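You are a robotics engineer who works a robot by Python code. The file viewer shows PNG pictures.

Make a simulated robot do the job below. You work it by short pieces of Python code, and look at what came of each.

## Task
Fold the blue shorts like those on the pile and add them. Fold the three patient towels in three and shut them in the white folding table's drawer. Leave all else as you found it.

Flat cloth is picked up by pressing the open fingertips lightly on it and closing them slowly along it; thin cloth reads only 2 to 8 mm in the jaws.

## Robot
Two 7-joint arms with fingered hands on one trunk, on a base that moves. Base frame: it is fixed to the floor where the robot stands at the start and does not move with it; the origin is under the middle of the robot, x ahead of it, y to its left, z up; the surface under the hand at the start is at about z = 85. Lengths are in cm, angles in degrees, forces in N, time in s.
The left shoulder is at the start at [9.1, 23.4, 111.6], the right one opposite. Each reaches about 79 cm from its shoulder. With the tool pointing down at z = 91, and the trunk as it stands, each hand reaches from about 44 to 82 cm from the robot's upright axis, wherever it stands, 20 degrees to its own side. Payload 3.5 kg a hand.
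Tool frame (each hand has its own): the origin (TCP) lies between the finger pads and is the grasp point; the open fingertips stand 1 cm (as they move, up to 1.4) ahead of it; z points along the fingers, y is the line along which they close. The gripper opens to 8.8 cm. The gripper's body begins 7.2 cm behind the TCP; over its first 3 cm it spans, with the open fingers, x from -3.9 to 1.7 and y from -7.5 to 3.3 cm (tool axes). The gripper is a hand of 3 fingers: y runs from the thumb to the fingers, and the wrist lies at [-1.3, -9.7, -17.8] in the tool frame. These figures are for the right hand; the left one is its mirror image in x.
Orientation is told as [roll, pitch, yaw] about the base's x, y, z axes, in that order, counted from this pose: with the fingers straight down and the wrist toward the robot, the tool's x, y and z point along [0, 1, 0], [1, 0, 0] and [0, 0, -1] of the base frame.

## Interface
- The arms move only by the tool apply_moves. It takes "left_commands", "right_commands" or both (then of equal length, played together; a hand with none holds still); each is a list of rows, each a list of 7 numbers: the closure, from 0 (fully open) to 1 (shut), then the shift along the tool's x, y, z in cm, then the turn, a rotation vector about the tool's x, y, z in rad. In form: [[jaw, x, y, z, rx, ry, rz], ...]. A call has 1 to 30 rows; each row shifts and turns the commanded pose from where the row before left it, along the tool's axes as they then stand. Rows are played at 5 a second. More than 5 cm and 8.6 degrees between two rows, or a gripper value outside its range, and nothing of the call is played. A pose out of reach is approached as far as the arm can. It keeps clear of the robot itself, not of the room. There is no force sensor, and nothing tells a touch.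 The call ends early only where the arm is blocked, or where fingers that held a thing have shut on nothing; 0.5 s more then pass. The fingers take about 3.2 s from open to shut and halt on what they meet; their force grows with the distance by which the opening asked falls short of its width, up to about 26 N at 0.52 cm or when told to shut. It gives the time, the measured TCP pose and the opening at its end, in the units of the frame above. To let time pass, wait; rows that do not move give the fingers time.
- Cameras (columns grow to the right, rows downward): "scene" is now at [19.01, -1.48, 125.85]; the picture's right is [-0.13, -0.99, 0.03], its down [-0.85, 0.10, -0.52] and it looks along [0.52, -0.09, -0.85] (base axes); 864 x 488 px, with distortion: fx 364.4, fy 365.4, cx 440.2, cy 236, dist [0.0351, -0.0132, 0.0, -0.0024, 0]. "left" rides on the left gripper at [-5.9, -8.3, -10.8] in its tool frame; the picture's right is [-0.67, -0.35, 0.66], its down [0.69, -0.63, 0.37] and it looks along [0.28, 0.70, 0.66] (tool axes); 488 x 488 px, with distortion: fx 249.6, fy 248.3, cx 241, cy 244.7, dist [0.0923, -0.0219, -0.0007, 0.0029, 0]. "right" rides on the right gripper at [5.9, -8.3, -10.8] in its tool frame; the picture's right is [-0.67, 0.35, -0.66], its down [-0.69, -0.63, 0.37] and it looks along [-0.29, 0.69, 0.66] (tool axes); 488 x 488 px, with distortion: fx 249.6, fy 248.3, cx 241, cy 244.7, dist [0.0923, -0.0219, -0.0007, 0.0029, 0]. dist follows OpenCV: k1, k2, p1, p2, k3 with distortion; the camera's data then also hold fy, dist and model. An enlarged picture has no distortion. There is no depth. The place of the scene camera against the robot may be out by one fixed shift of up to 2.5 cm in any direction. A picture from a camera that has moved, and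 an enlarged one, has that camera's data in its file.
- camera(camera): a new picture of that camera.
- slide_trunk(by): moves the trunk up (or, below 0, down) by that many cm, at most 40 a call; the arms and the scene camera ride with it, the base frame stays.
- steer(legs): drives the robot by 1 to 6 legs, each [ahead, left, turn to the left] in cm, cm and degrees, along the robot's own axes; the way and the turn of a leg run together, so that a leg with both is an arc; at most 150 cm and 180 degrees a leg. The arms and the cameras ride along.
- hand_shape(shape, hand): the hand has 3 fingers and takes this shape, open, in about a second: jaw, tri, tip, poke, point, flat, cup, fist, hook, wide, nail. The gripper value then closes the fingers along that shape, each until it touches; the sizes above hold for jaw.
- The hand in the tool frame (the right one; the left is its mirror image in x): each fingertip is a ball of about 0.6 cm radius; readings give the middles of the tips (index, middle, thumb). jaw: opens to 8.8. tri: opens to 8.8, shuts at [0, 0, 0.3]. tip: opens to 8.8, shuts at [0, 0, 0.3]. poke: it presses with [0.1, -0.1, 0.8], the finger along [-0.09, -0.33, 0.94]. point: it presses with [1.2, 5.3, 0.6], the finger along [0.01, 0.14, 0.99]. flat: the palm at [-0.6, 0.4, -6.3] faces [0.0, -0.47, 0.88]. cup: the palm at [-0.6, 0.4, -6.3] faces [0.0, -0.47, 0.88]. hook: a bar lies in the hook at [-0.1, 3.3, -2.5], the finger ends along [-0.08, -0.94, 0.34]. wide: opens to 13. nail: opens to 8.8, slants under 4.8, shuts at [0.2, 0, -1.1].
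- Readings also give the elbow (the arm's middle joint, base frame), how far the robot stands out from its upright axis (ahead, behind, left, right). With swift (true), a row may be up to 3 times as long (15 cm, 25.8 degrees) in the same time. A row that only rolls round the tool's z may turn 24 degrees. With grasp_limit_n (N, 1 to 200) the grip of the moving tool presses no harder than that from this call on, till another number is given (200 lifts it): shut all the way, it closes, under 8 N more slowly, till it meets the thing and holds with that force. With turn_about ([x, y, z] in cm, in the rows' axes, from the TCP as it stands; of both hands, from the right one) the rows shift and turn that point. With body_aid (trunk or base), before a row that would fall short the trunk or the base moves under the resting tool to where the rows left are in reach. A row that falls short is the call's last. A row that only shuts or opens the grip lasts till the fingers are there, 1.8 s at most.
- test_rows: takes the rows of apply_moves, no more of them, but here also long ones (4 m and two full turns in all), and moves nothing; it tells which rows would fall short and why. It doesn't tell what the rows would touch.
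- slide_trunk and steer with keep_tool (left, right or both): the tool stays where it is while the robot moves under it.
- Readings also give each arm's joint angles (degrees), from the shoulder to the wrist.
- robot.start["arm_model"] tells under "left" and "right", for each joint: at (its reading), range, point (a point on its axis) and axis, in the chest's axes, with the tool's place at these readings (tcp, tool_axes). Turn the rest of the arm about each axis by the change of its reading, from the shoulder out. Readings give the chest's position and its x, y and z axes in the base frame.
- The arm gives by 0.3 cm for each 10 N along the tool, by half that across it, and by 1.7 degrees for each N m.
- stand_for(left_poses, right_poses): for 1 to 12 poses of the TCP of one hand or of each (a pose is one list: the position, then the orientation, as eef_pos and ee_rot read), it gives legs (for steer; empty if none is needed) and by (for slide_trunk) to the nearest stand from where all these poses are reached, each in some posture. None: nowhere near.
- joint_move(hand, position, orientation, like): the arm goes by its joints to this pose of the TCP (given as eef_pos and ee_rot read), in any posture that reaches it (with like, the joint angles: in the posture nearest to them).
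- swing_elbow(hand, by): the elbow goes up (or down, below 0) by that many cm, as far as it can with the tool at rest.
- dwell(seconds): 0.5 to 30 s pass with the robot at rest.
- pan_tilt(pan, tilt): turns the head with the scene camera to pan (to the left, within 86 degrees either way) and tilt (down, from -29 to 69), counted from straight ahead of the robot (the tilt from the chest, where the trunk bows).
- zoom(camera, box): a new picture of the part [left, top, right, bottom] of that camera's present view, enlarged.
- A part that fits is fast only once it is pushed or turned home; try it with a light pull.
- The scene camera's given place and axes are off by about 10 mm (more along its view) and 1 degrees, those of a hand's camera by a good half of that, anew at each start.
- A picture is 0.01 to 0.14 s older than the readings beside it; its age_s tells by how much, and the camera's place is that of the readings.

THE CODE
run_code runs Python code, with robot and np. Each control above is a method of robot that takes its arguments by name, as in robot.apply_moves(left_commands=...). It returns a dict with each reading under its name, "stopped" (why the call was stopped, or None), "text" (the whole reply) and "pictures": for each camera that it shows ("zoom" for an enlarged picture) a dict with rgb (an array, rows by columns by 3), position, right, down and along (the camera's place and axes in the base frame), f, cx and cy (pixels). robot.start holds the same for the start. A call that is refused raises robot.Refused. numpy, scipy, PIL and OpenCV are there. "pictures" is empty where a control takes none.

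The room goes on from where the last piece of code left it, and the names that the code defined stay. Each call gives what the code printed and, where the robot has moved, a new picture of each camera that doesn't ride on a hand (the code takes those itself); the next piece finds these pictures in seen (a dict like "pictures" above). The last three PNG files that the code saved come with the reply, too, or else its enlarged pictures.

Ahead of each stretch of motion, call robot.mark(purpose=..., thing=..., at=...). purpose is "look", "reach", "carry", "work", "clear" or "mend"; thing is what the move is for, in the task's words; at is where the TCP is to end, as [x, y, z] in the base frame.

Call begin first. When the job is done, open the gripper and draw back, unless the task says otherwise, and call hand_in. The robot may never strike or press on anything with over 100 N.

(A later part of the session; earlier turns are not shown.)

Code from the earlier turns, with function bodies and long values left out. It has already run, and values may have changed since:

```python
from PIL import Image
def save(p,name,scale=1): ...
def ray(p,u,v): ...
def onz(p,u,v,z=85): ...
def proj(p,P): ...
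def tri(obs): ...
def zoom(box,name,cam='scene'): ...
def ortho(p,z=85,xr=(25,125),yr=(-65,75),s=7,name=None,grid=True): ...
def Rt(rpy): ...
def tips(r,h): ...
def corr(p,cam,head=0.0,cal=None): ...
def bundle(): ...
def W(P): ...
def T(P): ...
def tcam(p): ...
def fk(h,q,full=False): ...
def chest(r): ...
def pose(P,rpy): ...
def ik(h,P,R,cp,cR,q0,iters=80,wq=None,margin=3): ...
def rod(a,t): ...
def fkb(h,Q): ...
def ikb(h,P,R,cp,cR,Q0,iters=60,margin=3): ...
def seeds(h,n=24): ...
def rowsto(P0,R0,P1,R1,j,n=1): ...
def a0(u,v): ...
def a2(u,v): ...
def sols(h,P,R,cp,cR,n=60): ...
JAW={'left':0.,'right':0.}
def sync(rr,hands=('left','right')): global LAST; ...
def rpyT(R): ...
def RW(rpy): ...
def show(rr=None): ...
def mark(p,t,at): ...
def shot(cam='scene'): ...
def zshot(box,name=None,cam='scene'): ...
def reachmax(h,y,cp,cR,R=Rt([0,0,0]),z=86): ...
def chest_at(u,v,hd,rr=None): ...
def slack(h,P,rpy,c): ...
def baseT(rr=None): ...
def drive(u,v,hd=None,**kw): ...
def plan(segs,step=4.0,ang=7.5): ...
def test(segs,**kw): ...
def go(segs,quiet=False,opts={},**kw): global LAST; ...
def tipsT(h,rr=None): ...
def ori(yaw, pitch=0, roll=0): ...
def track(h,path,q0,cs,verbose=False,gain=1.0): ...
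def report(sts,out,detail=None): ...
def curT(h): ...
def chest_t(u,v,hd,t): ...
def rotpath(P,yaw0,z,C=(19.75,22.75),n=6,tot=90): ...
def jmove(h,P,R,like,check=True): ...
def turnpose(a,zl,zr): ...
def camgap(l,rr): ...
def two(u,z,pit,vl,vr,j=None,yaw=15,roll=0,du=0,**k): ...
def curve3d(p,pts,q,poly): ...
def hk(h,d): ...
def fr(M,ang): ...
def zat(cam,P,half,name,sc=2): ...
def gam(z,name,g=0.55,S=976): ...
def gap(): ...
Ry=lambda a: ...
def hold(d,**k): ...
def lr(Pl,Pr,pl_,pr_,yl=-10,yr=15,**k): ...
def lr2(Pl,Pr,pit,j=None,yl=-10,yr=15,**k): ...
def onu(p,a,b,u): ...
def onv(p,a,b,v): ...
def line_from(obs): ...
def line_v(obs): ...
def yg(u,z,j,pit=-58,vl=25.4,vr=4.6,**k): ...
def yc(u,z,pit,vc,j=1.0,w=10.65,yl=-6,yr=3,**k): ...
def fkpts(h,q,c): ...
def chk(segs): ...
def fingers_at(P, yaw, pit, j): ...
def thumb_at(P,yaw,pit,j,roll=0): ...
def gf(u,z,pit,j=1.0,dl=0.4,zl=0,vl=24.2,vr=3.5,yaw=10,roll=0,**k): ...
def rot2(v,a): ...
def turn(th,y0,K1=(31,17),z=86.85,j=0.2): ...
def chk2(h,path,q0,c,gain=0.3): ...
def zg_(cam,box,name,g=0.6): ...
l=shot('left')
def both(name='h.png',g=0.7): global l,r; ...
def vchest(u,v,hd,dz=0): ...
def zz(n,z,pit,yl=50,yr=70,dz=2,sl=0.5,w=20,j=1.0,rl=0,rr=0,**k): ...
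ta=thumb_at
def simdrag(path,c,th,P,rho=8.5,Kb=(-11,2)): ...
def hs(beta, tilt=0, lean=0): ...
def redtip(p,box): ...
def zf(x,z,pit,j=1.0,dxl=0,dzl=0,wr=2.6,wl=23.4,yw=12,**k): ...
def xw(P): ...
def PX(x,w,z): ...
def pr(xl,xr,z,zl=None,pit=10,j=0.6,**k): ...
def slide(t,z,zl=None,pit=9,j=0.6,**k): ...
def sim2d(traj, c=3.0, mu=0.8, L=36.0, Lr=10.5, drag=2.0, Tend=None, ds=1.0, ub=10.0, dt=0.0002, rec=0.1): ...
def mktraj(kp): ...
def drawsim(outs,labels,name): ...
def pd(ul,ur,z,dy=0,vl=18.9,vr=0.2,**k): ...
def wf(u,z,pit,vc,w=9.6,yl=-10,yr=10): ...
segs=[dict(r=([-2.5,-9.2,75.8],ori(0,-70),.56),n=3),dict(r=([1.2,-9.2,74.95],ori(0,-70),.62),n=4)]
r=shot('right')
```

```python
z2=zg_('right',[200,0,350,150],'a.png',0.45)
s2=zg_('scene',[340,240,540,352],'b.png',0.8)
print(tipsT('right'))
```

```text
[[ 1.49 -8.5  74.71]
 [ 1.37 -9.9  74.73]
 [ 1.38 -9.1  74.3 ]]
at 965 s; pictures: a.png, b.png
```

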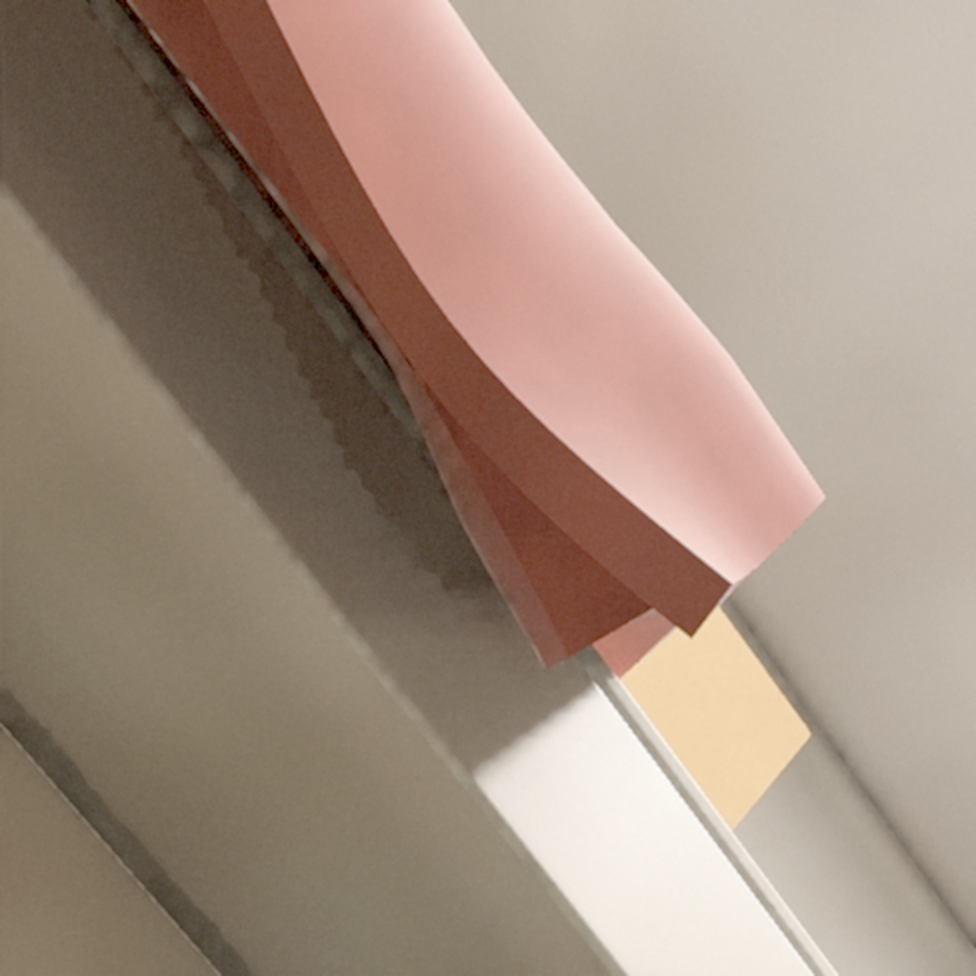

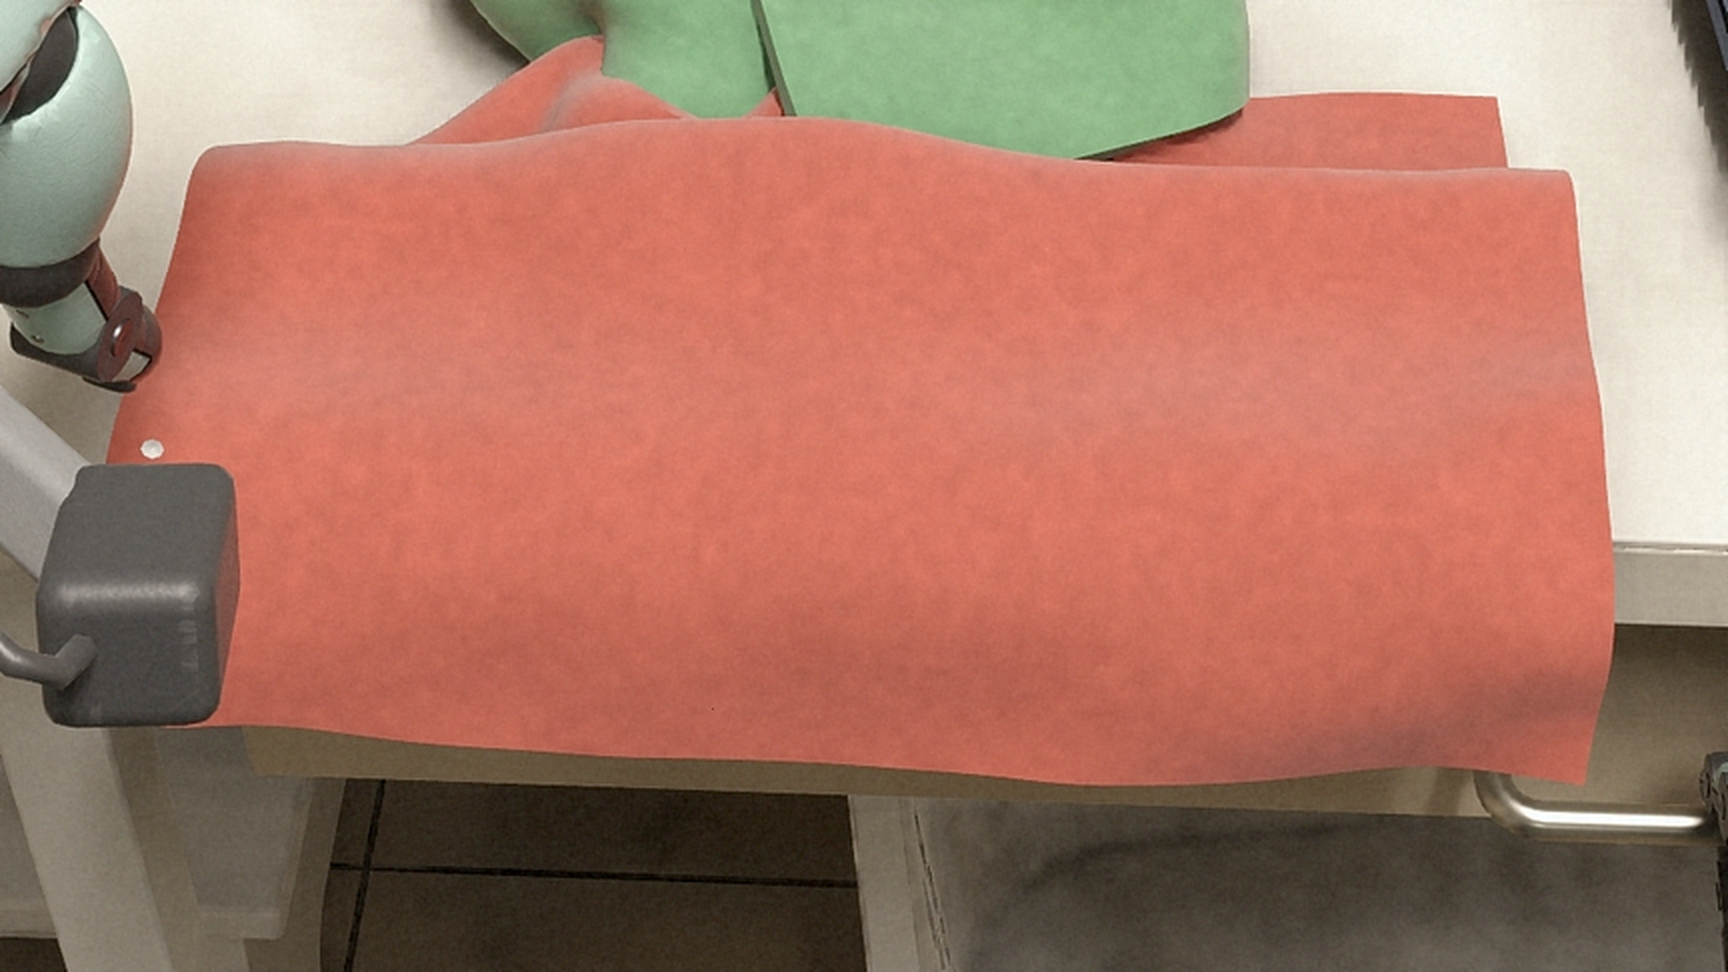

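```python
def onv(p,u,v,y):
    o,d=ray(p,u,v);return o+d*(y-o[1])/d[1]
def onu(p,u,v,x):
    o,d=ray(p,u,v);return o+d*(x-o[0])/d[0]
print('hem corner',tri([(z2,735/2,586/2),(s2,1585/2,783/2)]))
for y in (-3,-3.3,-3.6): print(y,'fold1 end',onv(z2,545/2,668/2,y).round(1),onv(z2,655/2,608/2,y).round(1),'top',onv(z2,825/2,497/2,y).round(1))
print('edge',onu(z2,600/2,680/2,-0.45),onu(z2,240/2,150/2,-0.45),onu(z2,475/2,780/2,-0.45))
# hem line: rays of the low camera against the scene camera's hem line
hs=[(170,728),(280,727),(450,745),(650,757),(850,767),(1000,778),(1100,785),(1250,781),(1420,767),(1585,783)]
for q in [(600,480),(460,330),(350,165),(265,0)]:
    best=min(((tri([(z2,q[0]/2,q[1]/2),(s2,x/2,np.interp(x,*np.array(hs).T)/2)]),x) for x in range(170,1585,10)),key=lambda t:t[0][1][0])
    print(q,best[0][0].round(1))
```

```text
hem corner (array([-3.58, -3.86, 82.14]), [np.float64(0.1442318297112007), np.float64(0.14423182971120072)])
-3 fold1 end [-15.8  -3.   64.8] [-13.8  -3.   66.9] top [-12.9  -3.   67.8]
-3.3 fold1 end [-7.9 -3.3 74.6] [-9.5 -3.3 73. ] top [-10.2  -3.3  72.4]
-3.6 fold1 end [-0.1 -3.6 84.5] [-5.1 -3.6 79.2] top [-7.5 -3.6 76.9]
edge [-0.45 -4.02 84.53] [-0.45  1.24 84.85] [-0.45 -3.83 82.44]
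(600, 480) [-3.4 -2.8 82. ]
(460, 330) [-3.2 -1.5 81.9]
(350, 165) [-3.3 -0.3 81.9]
(265, 0) [-3.4  0.7 82. ]
at 965 s; pictures: none, as the robot has not moved
```

```python
mark('work','drawer',[-38.3,-9.2,74.3])
JAW['right']=1.0
rr=go([dict(r=([-10,-9.2,74.7],ori(0,-70),1.0),n=9)])
if not rr['stopped']:
    rr=robot.steer(legs=[[-18,0,0]]);sync(rr);JAW['right']=1.0;show()
    segs=[dict(r=([-36.5,-9.2,74.3],ori(0,-57),1.0),n=7),dict(r=([-38.8,-9.2,74.25],ori(0,-54),1.0),n=4)]
    test(segs);chk(segs)
```

```text
t 967.8 stopped None
left T [-1.69 19.37 95.92] [  0.   -24.8  -10.49] open 6.08 q [ 86  67 -76 130  48 -83 113] err [ 0.07  0.14 -0.07] elb [-24.51  51.11 112.6 ]
right T [-9.76 -9.06 74.66] [  0.3  -69.8   -0.19] open 0.0 q [  2  24 -39  98 -98 -59 142] err [ 0.24  0.14 -0.04] elb [-51.11 -27.42  81.6 ]
base T [-55.5    7.16] -0.3 chest [-6.27, 24.97, 110.53] 11.2 trunk [-18.5, 27.0] out [59.0, 26.0, 51.0, 42.0] head [2.1, 30.0]
t 970.0 stopped None
left T [-19.79  19.42  95.91] [  0.   -24.8  -10.49] open 6.08 q [ 86  67 -76 130  48 -83 113] err [0. 0. 0.] elb [-42.63  51.25 112.6 ]
right T [-27.92  -9.02  74.6 ] [  0.1  -69.8    0.01] open 0.0 q [  2  24 -39  98 -98 -59 142] err [0. 0. 0.] elb [-69.23 -27.29  81.6 ]
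base T [-74.52   7.28] -0.3 chest [-23.57, 30.3, 110.52] 11.3 trunk [-18.5, 27.0] out [59.0, 26.0, 51.0, 42.0] head [2.1, 30.0]
11 rows: every row is in reach
r [-27.9  -9.   74.6] e0.0 m30 elb [-69. -27.  82.] wr [-48. -10.  72.]
r [-36.5  -9.2  74.3] e0.0 m28 elb [-77. -29.  84.] wr [-57. -10.  76.]
r [-38.8  -9.2  74.2] e0.0 m25 elb [-79. -29.  85.] wr [-59. -10.  77.]
at 970 s; pictures: scene
```

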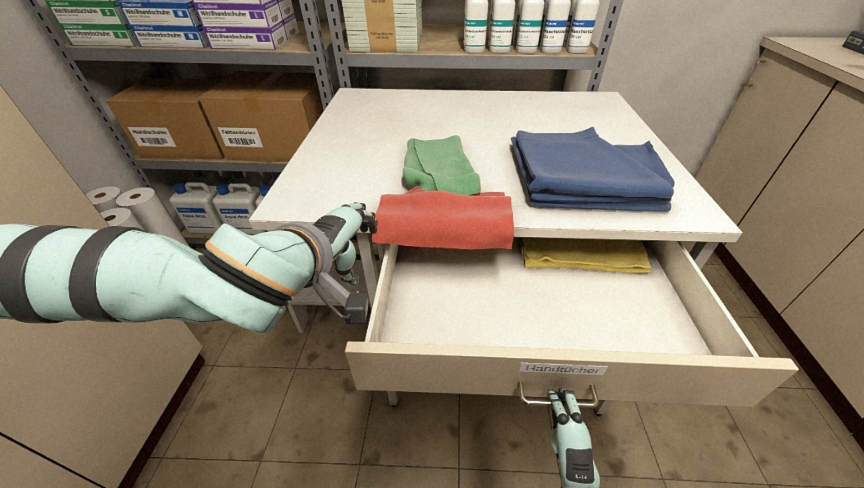

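```python
rr=go(segs)
both()
```

```text
t 972.6 stopped None
left T [-19.81  19.47  95.92] [  0.   -24.8  -10.49] open 6.08 q [ 86  67 -76 130  48 -83 113] err [-0.01  0.05  0.01] elb [-42.63  51.25 112.6 ]
right T [-38.64  -9.1   74.26] [  0.3  -54.3   -0.29] open 0.0 q [-17  28 -40 119 -88 -51 120] err [0.16 0.1  0.01] elb [-79.53 -28.85  84.9 ]
base T [-74.52   7.28] -0.3 chest [-23.62, 30.37, 110.53] 11.2 trunk [-18.5, 27.0] out [59.0, 26.0, 51.0, 43.0] head [2.1, 30.0]
at 973 s; pictures: scene, h.png
```

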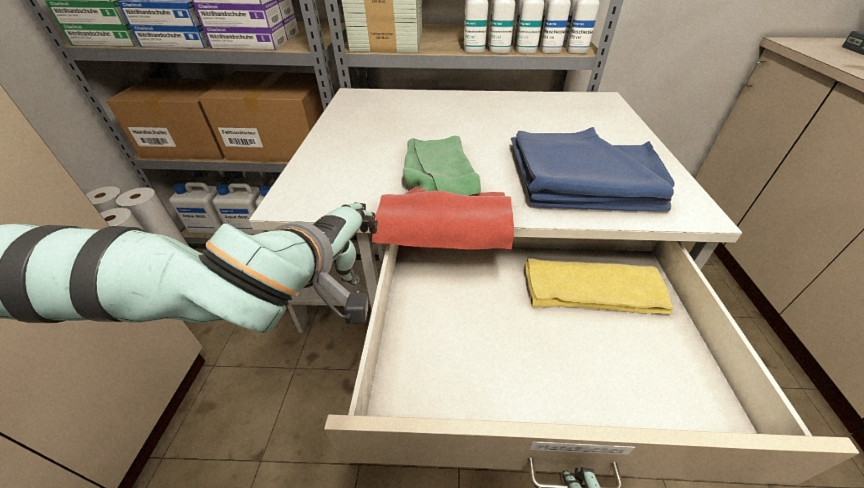

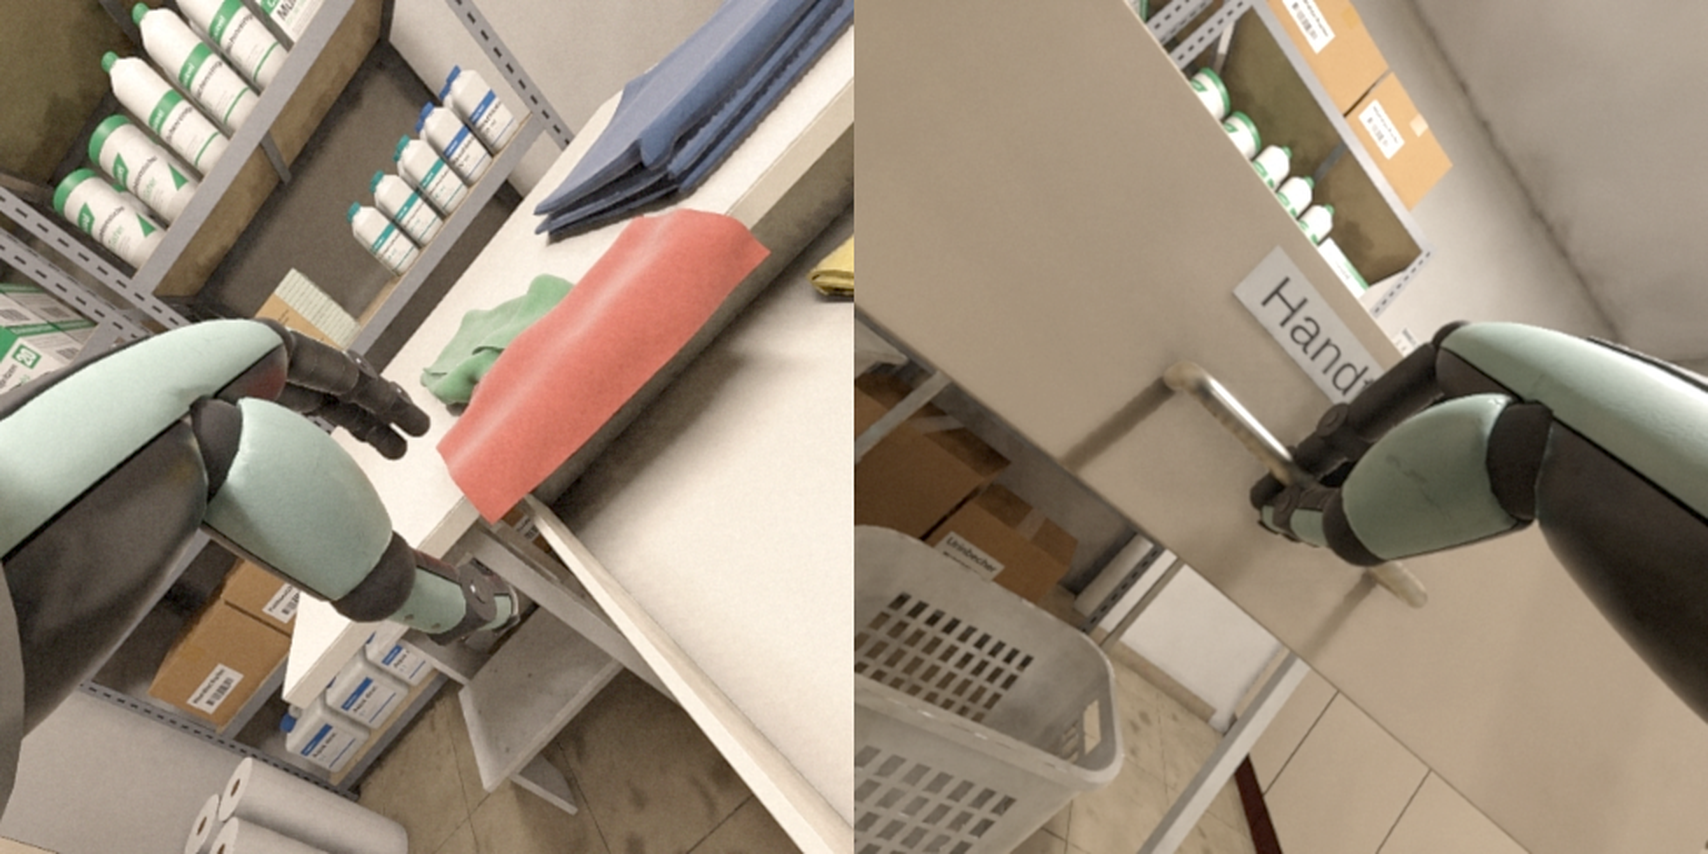

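```python
segs=[dict(r=([-39.0,-9.2,74.4],ori(0,-54),.7),n=4),dict(r=([-41.2,-9.2,76],ori(0,-54),.66),n=2),dict(r=([-40.8,-9,85.5],ori(-3,-57),.5),n=4),dict(r=([-30,-5,90.5],ori(2,-52),.3),n=4),dict(r=([-19,-2,93],ori(8,-45),.1),n=4)]
test(segs);chk(segs)
```

```text
18 rows: every row is in reach
r [-38.8  -9.2  74.2] e0.0 m25 elb [-79. -29.  85.] wr [-59. -10.  77.]
r [-39.   -9.2  74.4] e0.0 m24 elb [-80. -29.  85.] wr [-59. -10.  77.]
r [-41.2  -9.2  76. ] e0.0 m20 elb [-81. -30.  86.] wr [-61. -10.  79.]
r [-40.8  -9.   85.5] e0.0 m3 elb [-83. -28.  86.] wr [-61.  -9.  87.]
r [-30.   -5.   90.5] e0.0 m1 elb [-69. -24.  81.] wr [-50.  -7.  94.]
r [-19  -2  93] e0.0 m6 elb [-55. -22.  82.] wr [-38.  -6.  99.]
at 973 s; pictures: scene
```

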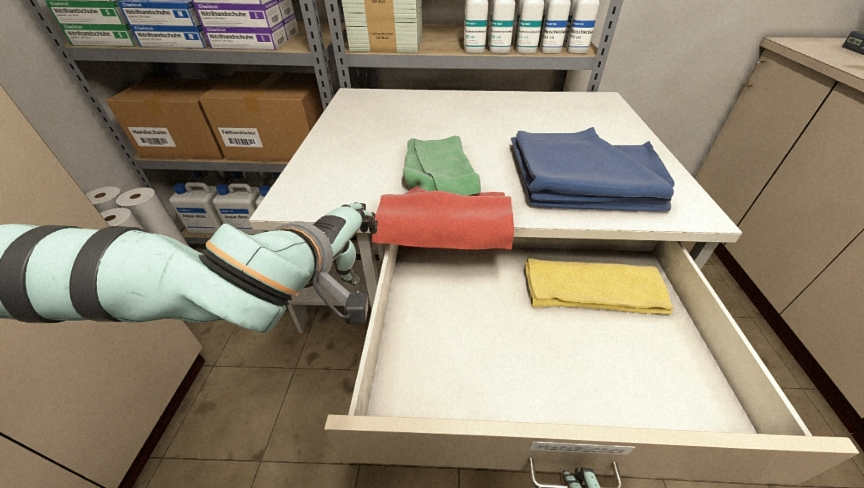

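```python
segs=[dict(r=([-39.0,-9.2,74.4],ori(0,-54),.7),n=4),dict(r=([-41.2,-9.2,76],ori(0,-54),.66),n=2),dict(r=([-40.6,-9,85.3],ori(-3,-57),.5),n=4),dict(r=([-29,-5,89.5],ori(2,-54),.3),n=4),dict(r=([-17,-2,91.5],ori(8,-48),.1),n=4)]
mark('clear','drawer handle',[-17,-2,91.5]);rr=go(segs)
if not rr['stopped']:
    mark('reach','red patient towel',[-17,-2,91.5])
    rr=robot.swing_elbow(hand='right',by=20);sync(rr);show()
    both()
```

```text
t 978.1 stopped None
left T [-19.85  19.46  95.93] [  0.   -24.9  -10.49] open 6.08 q [ 86  67 -76 130  48 -83 113] err [-0.05  0.04  0.02] elb [-42.63  51.25 112.6 ]
right T [-17.1   -1.92  91.64] [ -0.3  -48.     8.41] open 7.78 q [ 28  17 -26 120  -6 -62  55] err [-0.1   0.08  0.14] elb [-55.2  -22.92  82.5 ]
base T [-74.52   7.28] -0.3 chest [-23.58, 30.36, 110.52] 11.2 trunk [-18.5, 27.0] out [61.0, 26.0, 51.0, 37.0] head [2.1, 30.0]
t 979.6 stopped None
left T [-19.86  19.42  95.94] [  0.   -24.9  -10.49] open 6.08 q [ 86  67 -76 131  48 -83 113] err [0. 0. 0.] elb [-42.63  51.25 112.6 ]
right T [-17.06  -1.98  91.6 ] [ -0.2  -48.2    8.21] open 7.78 q [ 69  53 -77 122   6 -91 125] err [0. 0. 0.] elb [-41.98 -33.74 102.1 ]
base T [-74.52   7.28] -0.3 chest [-23.59, 30.32, 110.54] 11.2 trunk [-18.5, 27.0] out [61.0, 26.0, 51.0, 47.0] head [2.1, 30.0]
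at 980 s; pictures: scene, h.png
```

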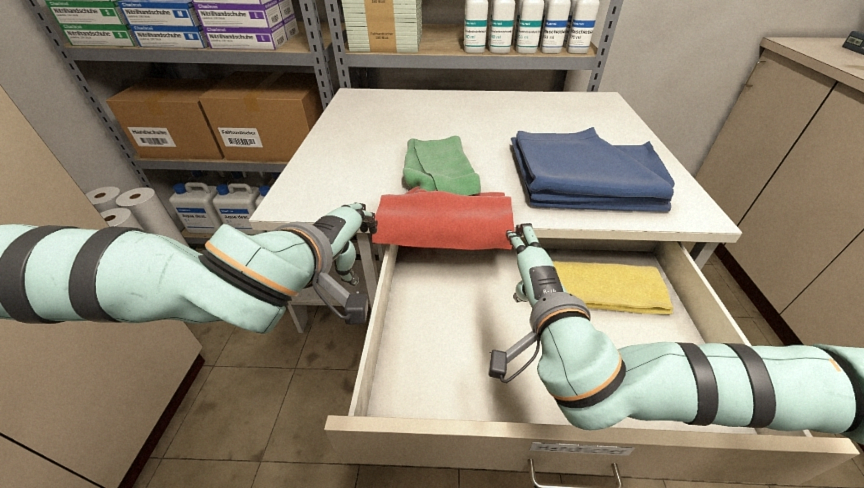

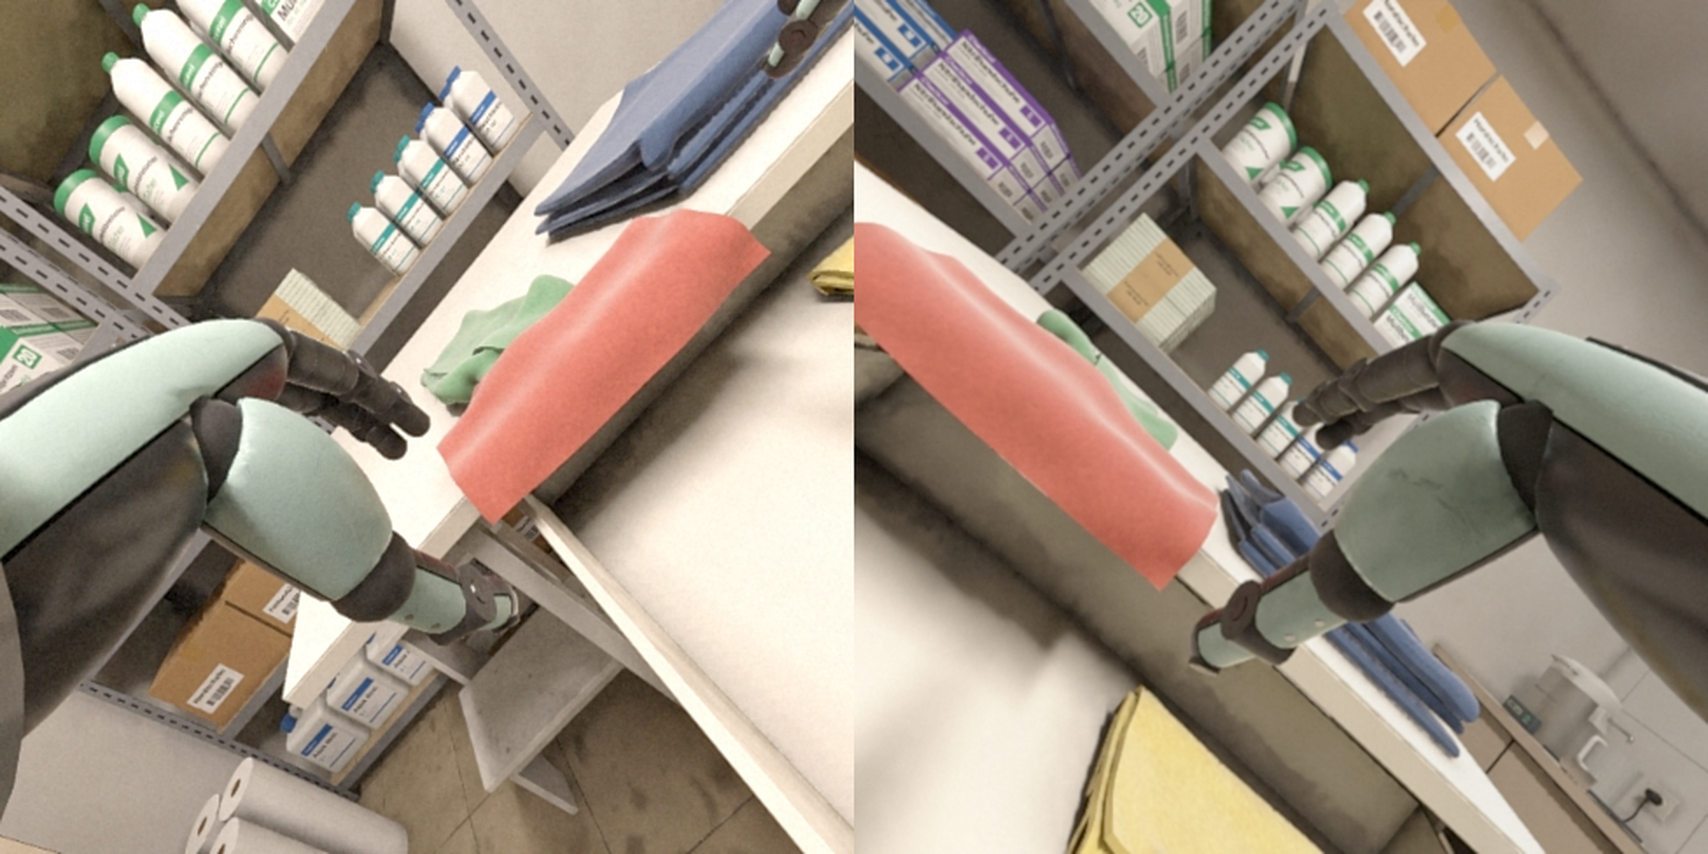

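```python
sA=zg_('scene',[340,170,540,282],'a.png',0.8)
lA=zg_('left',[230,100,460,330],'b.png',0.7)
p=shot('scene')
print('front inner top',onz(p,450,421,81.5),onz(p,750,434,81.5),'floor front', 'left wall top',onz(p,354,410,79.6),onz(p,389,252,79.6))
print('yellow',[onz(p,*q,72.5).round(1) for q in [(528,259),(532,305),(671,313),(659,266)]])
```

```text
front inner top [-35.03   7.28  81.5 ] [-34.92 -29.62  81.5 ] floor front left wall top [-33.3  20.2  79.6] [-2.79 19.97 79.6 ]
yellow [array([ 3.5, -9.4, 72.5]), array([-9.2, -8.4, 72.5]), array([-10. , -34.5,  72.5]), array([  2.4, -37.3,  72.5])]
at 980 s; pictures: a.png, b.png
```

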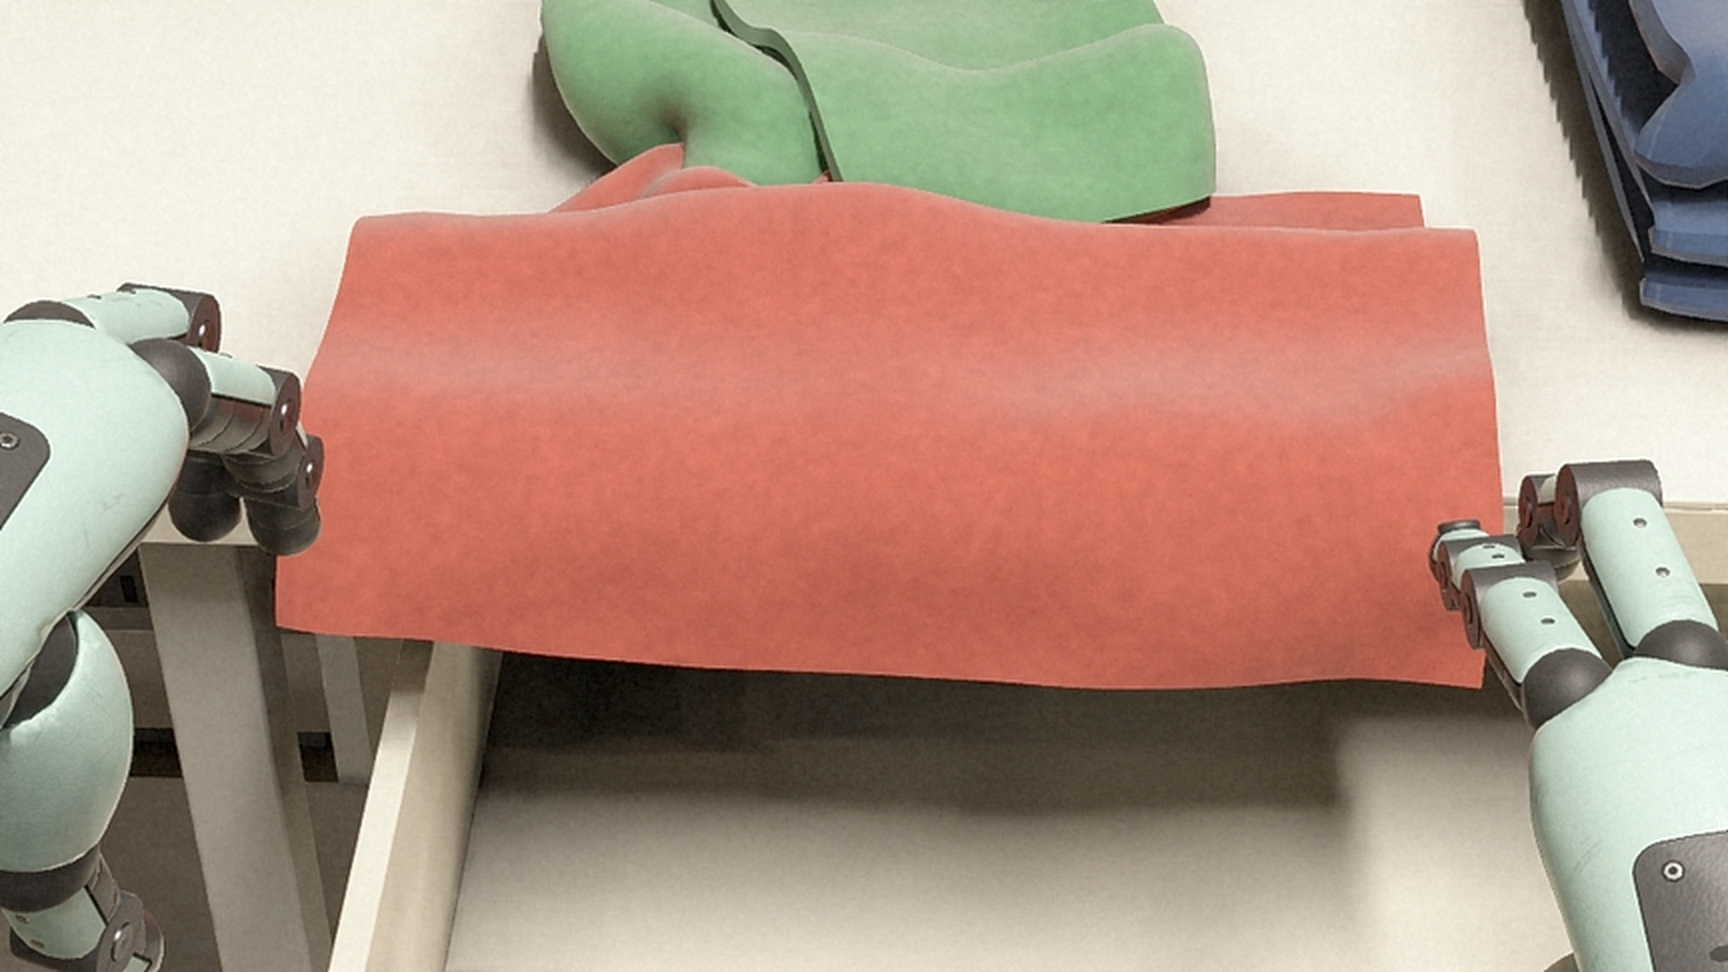

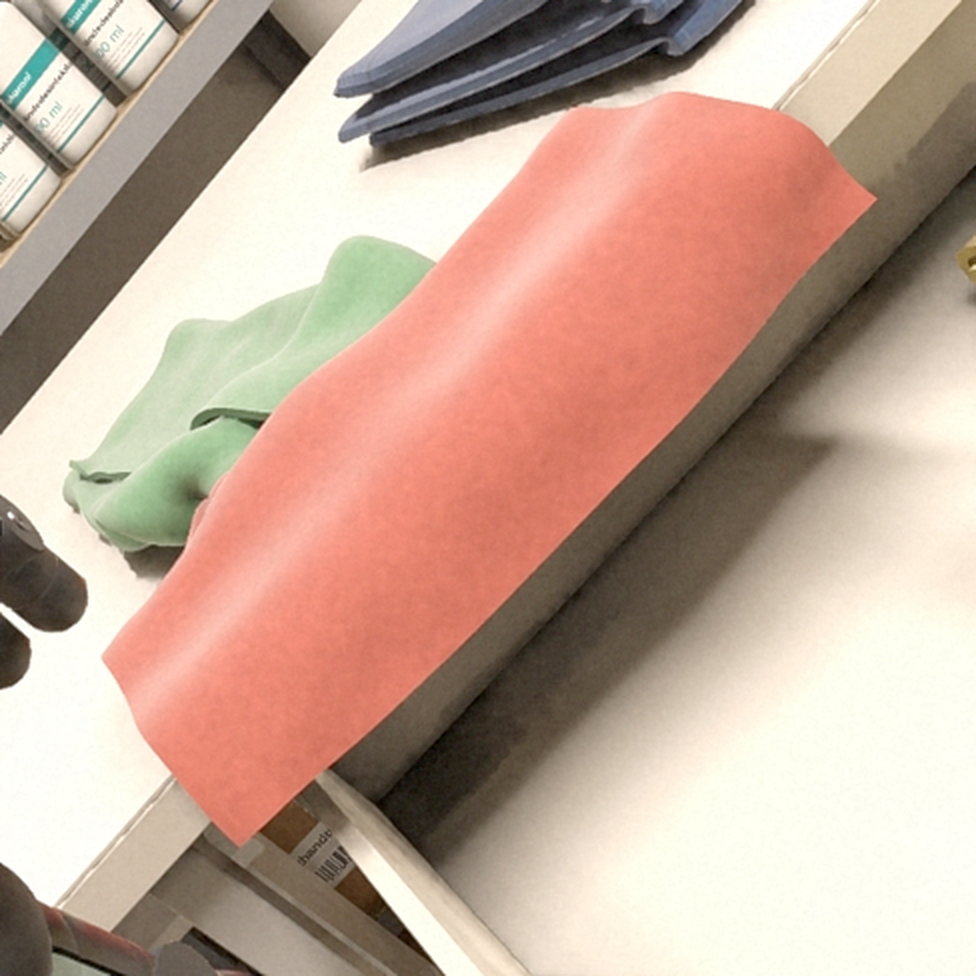

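```python
print('L',tri([(sA,277/2,626/2),(lA,243/2,846/2)]),'R',tri([(sA,1481/2,687/2),(lA,876/2,201/2)]))
hs=np.array([(277,626),(440,643),(600,659),(750,668),(900,676),(1050,686),(1150,688),(1250,684),(1360,679),(1481,687)])
for q in [(330,768),(420,683),(520,576),(610,485),(700,396),(780,302),(830,245)]:
    best=min(((tri([(lA,q[0]/2,q[1]/2),(sA,x/2,np.interp(x,*hs.T)/2)]),x) for x in range(277,1481,6)),key=lambda t:t[0][1][0])
    print(q,best[0][0].round(1))
print('fold2 L',tri([(sA,356/2,218/2),(lA,102/2,658/2)]),'fold2 R',tri([(sA,1476/2,231/2),(lA,575/2,108/2)]))
print('wall inner top',onz(lA,400/2,835/2,79.6).round(1),onz(lA,528/2,970/2,79.6).round(1))
```

```text
L (array([-5.15, 22.13, 84.25]), [np.float64(0.15392243179445605), np.float64(0.15392243179445306)]) R (array([-4.19, -3.66, 82.55]), [np.float64(0.02564969521461798), np.float64(0.025649695214615305)])
(330, 768) [-4.8 18.6 83.5]
(420, 683) [-5.2 15.  83.5]
(520, 576) [-5.5 10.8 83.7]
(610, 485) [-5.6  7.4 83.6]
(700, 396) [-5.3  3.9 83.3]
(780, 302) [-4.5  0.2 82.9]
(830, 245) [-4.6 -1.7 83. ]
fold2 L (array([ 5.35, 21.78, 87.5 ]), [np.float64(0.1385212393604097), np.float64(0.13852123936039468)]) fold2 R (array([ 5.32, -3.97, 87.76]), [np.float64(0.11930352395457501), np.float64(0.11930352395458238)])
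wall inner top [-4.2 18.9 79.6] [-11.3  18.8  79.6]
at 980 s; pictures: none, as the robot has not moved
```

```python
VL,VR=18.0,-0.2
def tg(ul,zl,ur,zr,j,pl=-61,pr=-66,**k): return dict(l=ta([ul,VL,zl],-10,pl,j),r=ta([ur,VR,zr],10,pr,j),**k)
pre=[dict(l=ta([-14,VL+.5,85.5],-10,-48,.08),r=ta([-14,VR-.8,84],9,-58,.03),n=5),tg(-8.5,81.0,-8.5,79.8,0,n=5)]
und=[tg(-4,80.5,-4,79.3,0,n=3),tg(0.0,80.5,0.6,79.3,0,n=4),tg(-0.3,81.2,0.25,80.6,.05,n=2),tg(-1.35,82.4,-1.35,82.3,.17,n=3),tg(-1.7,83.7,-1.7,83.6,.33,-61,-64,n=3),tg(-1.55,84.9,-1.55,84.9,.55,-60,-62,n=4)]
print(test(pre+und));chk(pre+und);print([round(camgap(s['l'],s['r']),1) for s in pre+und])
```

```text
29 rows: every row is in reach
True
l [-19.9  19.4  95.9] e0.0 m14 elb [-42.  51. 112.] wr [-36.  24. 108.]
l [-11.1  18.   89.1] e0.0 m18 elb [-41.  48. 102.] wr [-30.  23.  94.]
l [-6.3 17.6 85.5] e0.0 m30 elb [-41.  44.  98.] wr [-26.  22.  86.]
l [-1.8 17.6 85. ] e0.0 m25 elb [-39.  41.  98.] wr [-22.  22.  85.]
l [ 2.2 17.6 85. ] e0.0 m19 elb [-38.  37.  98.] wr [-18.  22.  85.]
l [ 1.8 17.6 85.5] e0.0 m20 elb [-39.  38.  98.] wr [-18.  22.  86.]
l [ 0.5 17.7 86.2] e0.0 m24 elb [-39.  40.  98.] wr [-19.  22.  86.]
l [-0.2 17.7 86.9] e0.0 m27 elb [-39.  41.  98.] wr [-20.  22.  87.]
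l [-0.4 17.8 87.3] e0.0 m30 elb [-39.  41.  98.] wr [-20.  23.  88.]
r [-17.1  -2.   91.6] e0.0 m22 elb [-42. -34. 102.] wr [-36.  -6.  96.]
r [-11.6  -0.6  88.2] e0.0 m28 elb [-41. -30.  99.] wr [-31.  -5.  89.]
r [-6.7  0.1 84.4] e0.0 m23 elb [-40. -26.  96.] wr [-26.  -5.  83.]
r [-2.2  0.1 83.9] e0.0 m17 elb [-39. -23.  96.] wr [-22.  -5.  82.]
r [ 2.4  0.1 83.9] e0.0 m8 elb [-38. -18.  97.] wr [-17.  -5.  82.]
r [ 2.   0.1 85.1] e0.0 m10 elb [-38. -19.  97.] wr [-18.  -5.  83.]
r [ 0.2  0.1 86.3] e0.0 m16 elb [-39. -22.  97.] wr [-19.  -5.  85.]
r [-0.3  0.  86.9] e0.0 m22 elb [-39. -23.  97.] wr [-20.  -5.  86.]
r [-0.5 -0.  87.3] e0.0 m27 elb [-39. -24.  98.] wr [-20.  -5.  87.]
[np.float64(11.7), np.float64(10.5), np.float64(10.5), np.float64(10.5), np.float64(10.4), np.float64(10.4), np.float64(10.5), np.float64(10.6)]
at 980 s; pictures: scene
```

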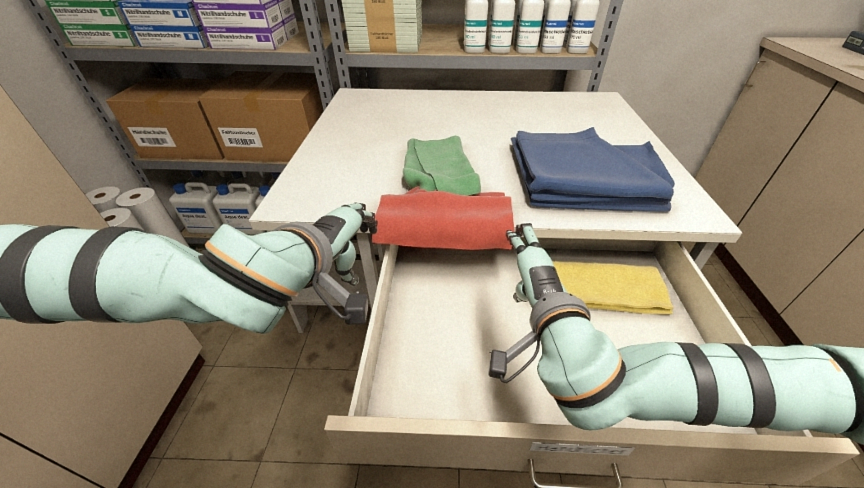

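```python
mark('reach','red patient towel',[-0.9,17.8,86.4]);go(pre);both()
print(tipsT('left'),tipsT('right'))
```

```text
t 982.1 stopped None
left T [-6.3  17.6  85.48] [  0.1  -60.9  -10.09] open 8.56 q [ 66  42 -80  86 -29 -70 142] err [-0.02 -0.01  0.01] elb [-40.93  43.92  98.2 ]
right T [-6.68  0.16 84.41] [ -0.   -65.8   10.11] open 8.34 q [ 67  35 -85  79 -31 -77 149] err [ 0.    0.04 -0.04] elb [-40.16 -25.98  96.9 ]
base T [-74.52   7.28] -0.3 chest [-23.54, 30.31, 110.62] 11.2 trunk [-18.5, 27.0] out [71.0, 26.0, 44.0, 40.0] head [2.1, 30.0]
[[-3.92 16.69 89.68]
 [-3.42 17.97 89.59]
 [-8.71 18.04 81.11]] [[-4.56  0.89 88.8 ]
 [-4.23 -0.29 88.87]
 [-8.7  -0.19 79.82]]
at 982 s; pictures: scene, h.png
```

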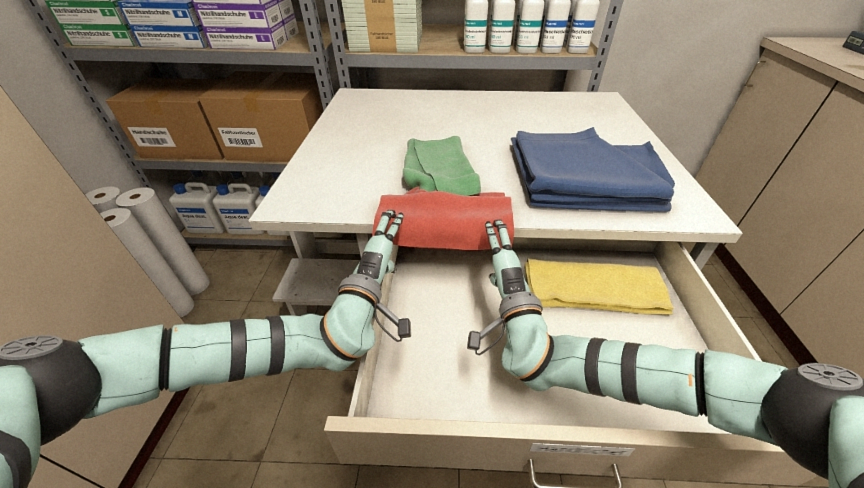

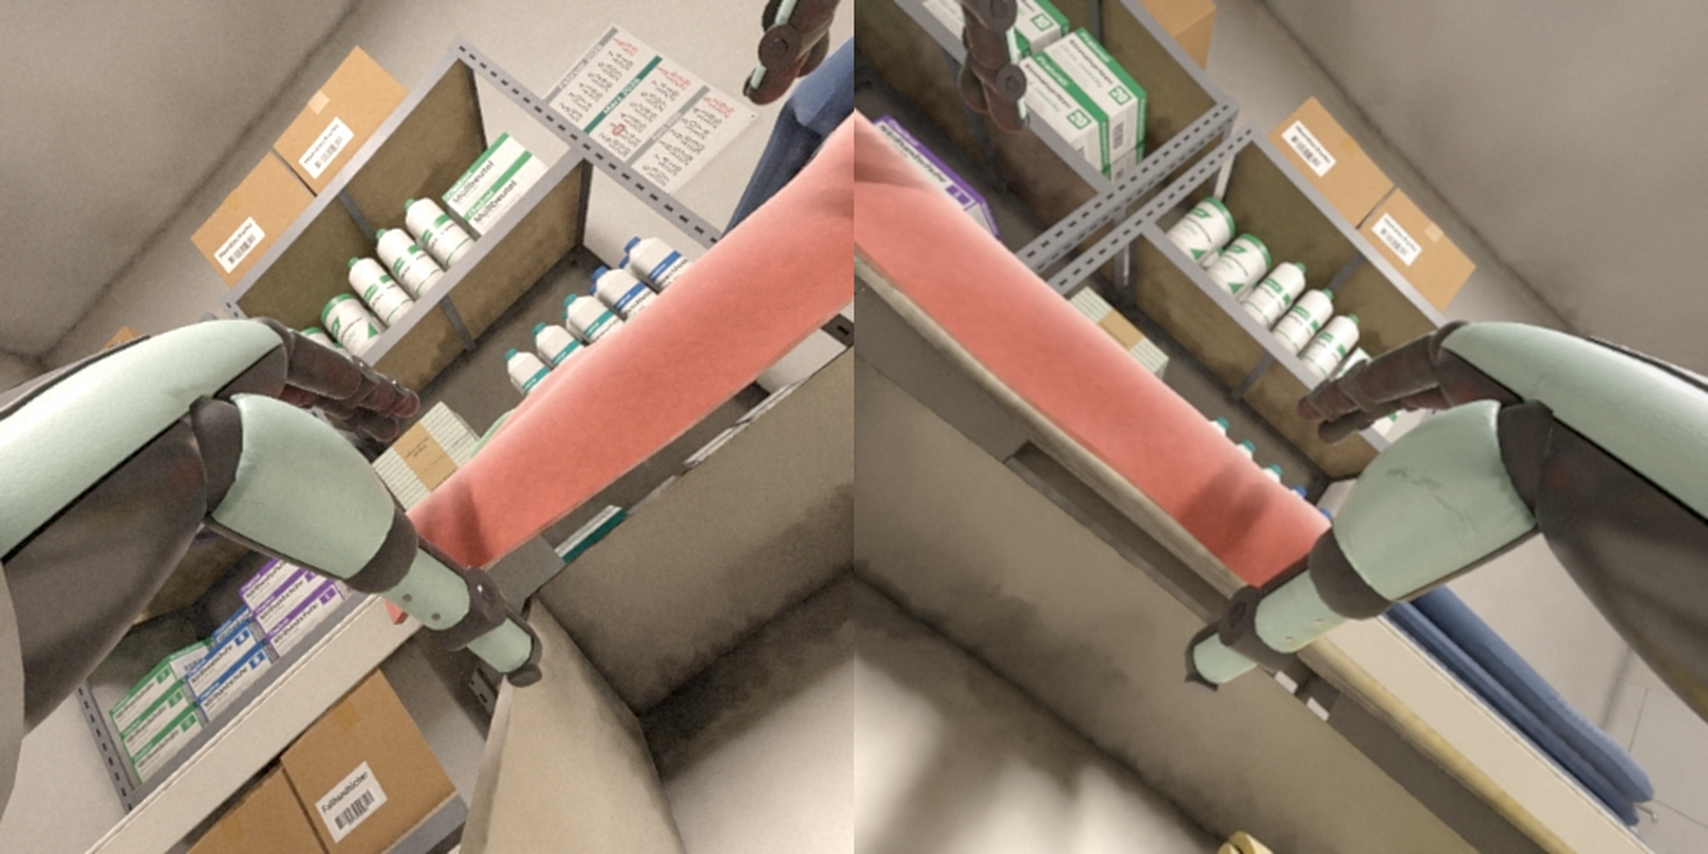

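```python
print([onu(l,x/1.75,y/1.75,-4).round(1) for x,y in [(392,622),(495,563),(560,518),(700,415),(850,303)]])
print([onu(r,(x-854)/1.75,y/1.75,-3.6).round(1) for x,y in [(860,256),(1000,376),(1150,494),(1250,585)]])
print('table low edge',onu(l,230/1.75,775/1.75,-0.45).round(1),onu(l,200/1.75,750/1.75,-0.45).round(1),'wall top',onu(l,512/1.75,690/1.75,-2).round(1), onv(l,478/1.75,850/1.75,19.5).round(1),onu(l,536/1.75,598/1.75,9).round(1))
```

```text
[array([-4. , 22.4, 83.6]), array([-4. , 17.9, 82.8]), array([-4. , 15.2, 82.6]), array([-4. ,  9.7, 82.3]), array([-4. ,  4.6, 82.2])]
[array([-3.6, 15.3, 82.5]), array([-3.6, 10. , 82.3]), array([-3.6,  3.5, 82.3]), array([-3.6, -1.6, 82.1])]
table low edge [-0.4 34.7 83.4] [-0.4 35.5 85.1] wall top [-2.  20.9 79. ] [-12.1  19.5  80.1] [ 9.  20.  79.2]
at 982 s; pictures: none, as the robot has not moved
```

```python
VL=17.8
und=[tg(-4,80.1,-4,79.3,0,-60,n=3),tg(0.0,80.1,0.6,79.3,0,-60,n=4),tg(-0.25,81.1,0.25,80.6,.05,-60,n=2),tg(-1.35,82.4,-1.35,82.3,.17,-60,n=3),tg(-1.7,83.7,-1.7,83.6,.33,-60,-64,n=3),tg(-1.55,84.9,-1.55,84.9,.55,-60,-62,n=4)]
go(und);both()
print(tipsT('left'),tipsT('right'))
```

```text
t 986.4 stopped None
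left T [-0.46 17.54 87.27] [ -0.2  -60.3   -9.89] open 4.06 q [ 72  38 -82  73 -29 -60 144] err [-0.04 -0.06 -0.01] elb [-38.63  41.17 100.  ]
right T [-0.47 -0.09 87.24] [ -0.2  -61.8   10.11] open 3.91 q [ 75  33 -86  69 -27 -64 147] err [ 0.03 -0.08 -0.08] elb [-37.95 -23.95 100.1 ]
base T [-74.52   7.28] -0.3 chest [-23.5, 30.28, 110.52] 11.3 trunk [-18.5, 27.0] out [76.0, 26.0, 41.0, 38.0] head [2.1, 30.0]
[[ 1.02 16.8  89.35]
 [ 1.27 18.18 89.38]
 [-1.61 17.72 84.91]] [[ 0.88  0.72 89.3 ]
 [ 1.1  -0.75 89.33]
 [-1.41 -0.25 84.81]]
at 987 s; pictures: scene, h.png
```

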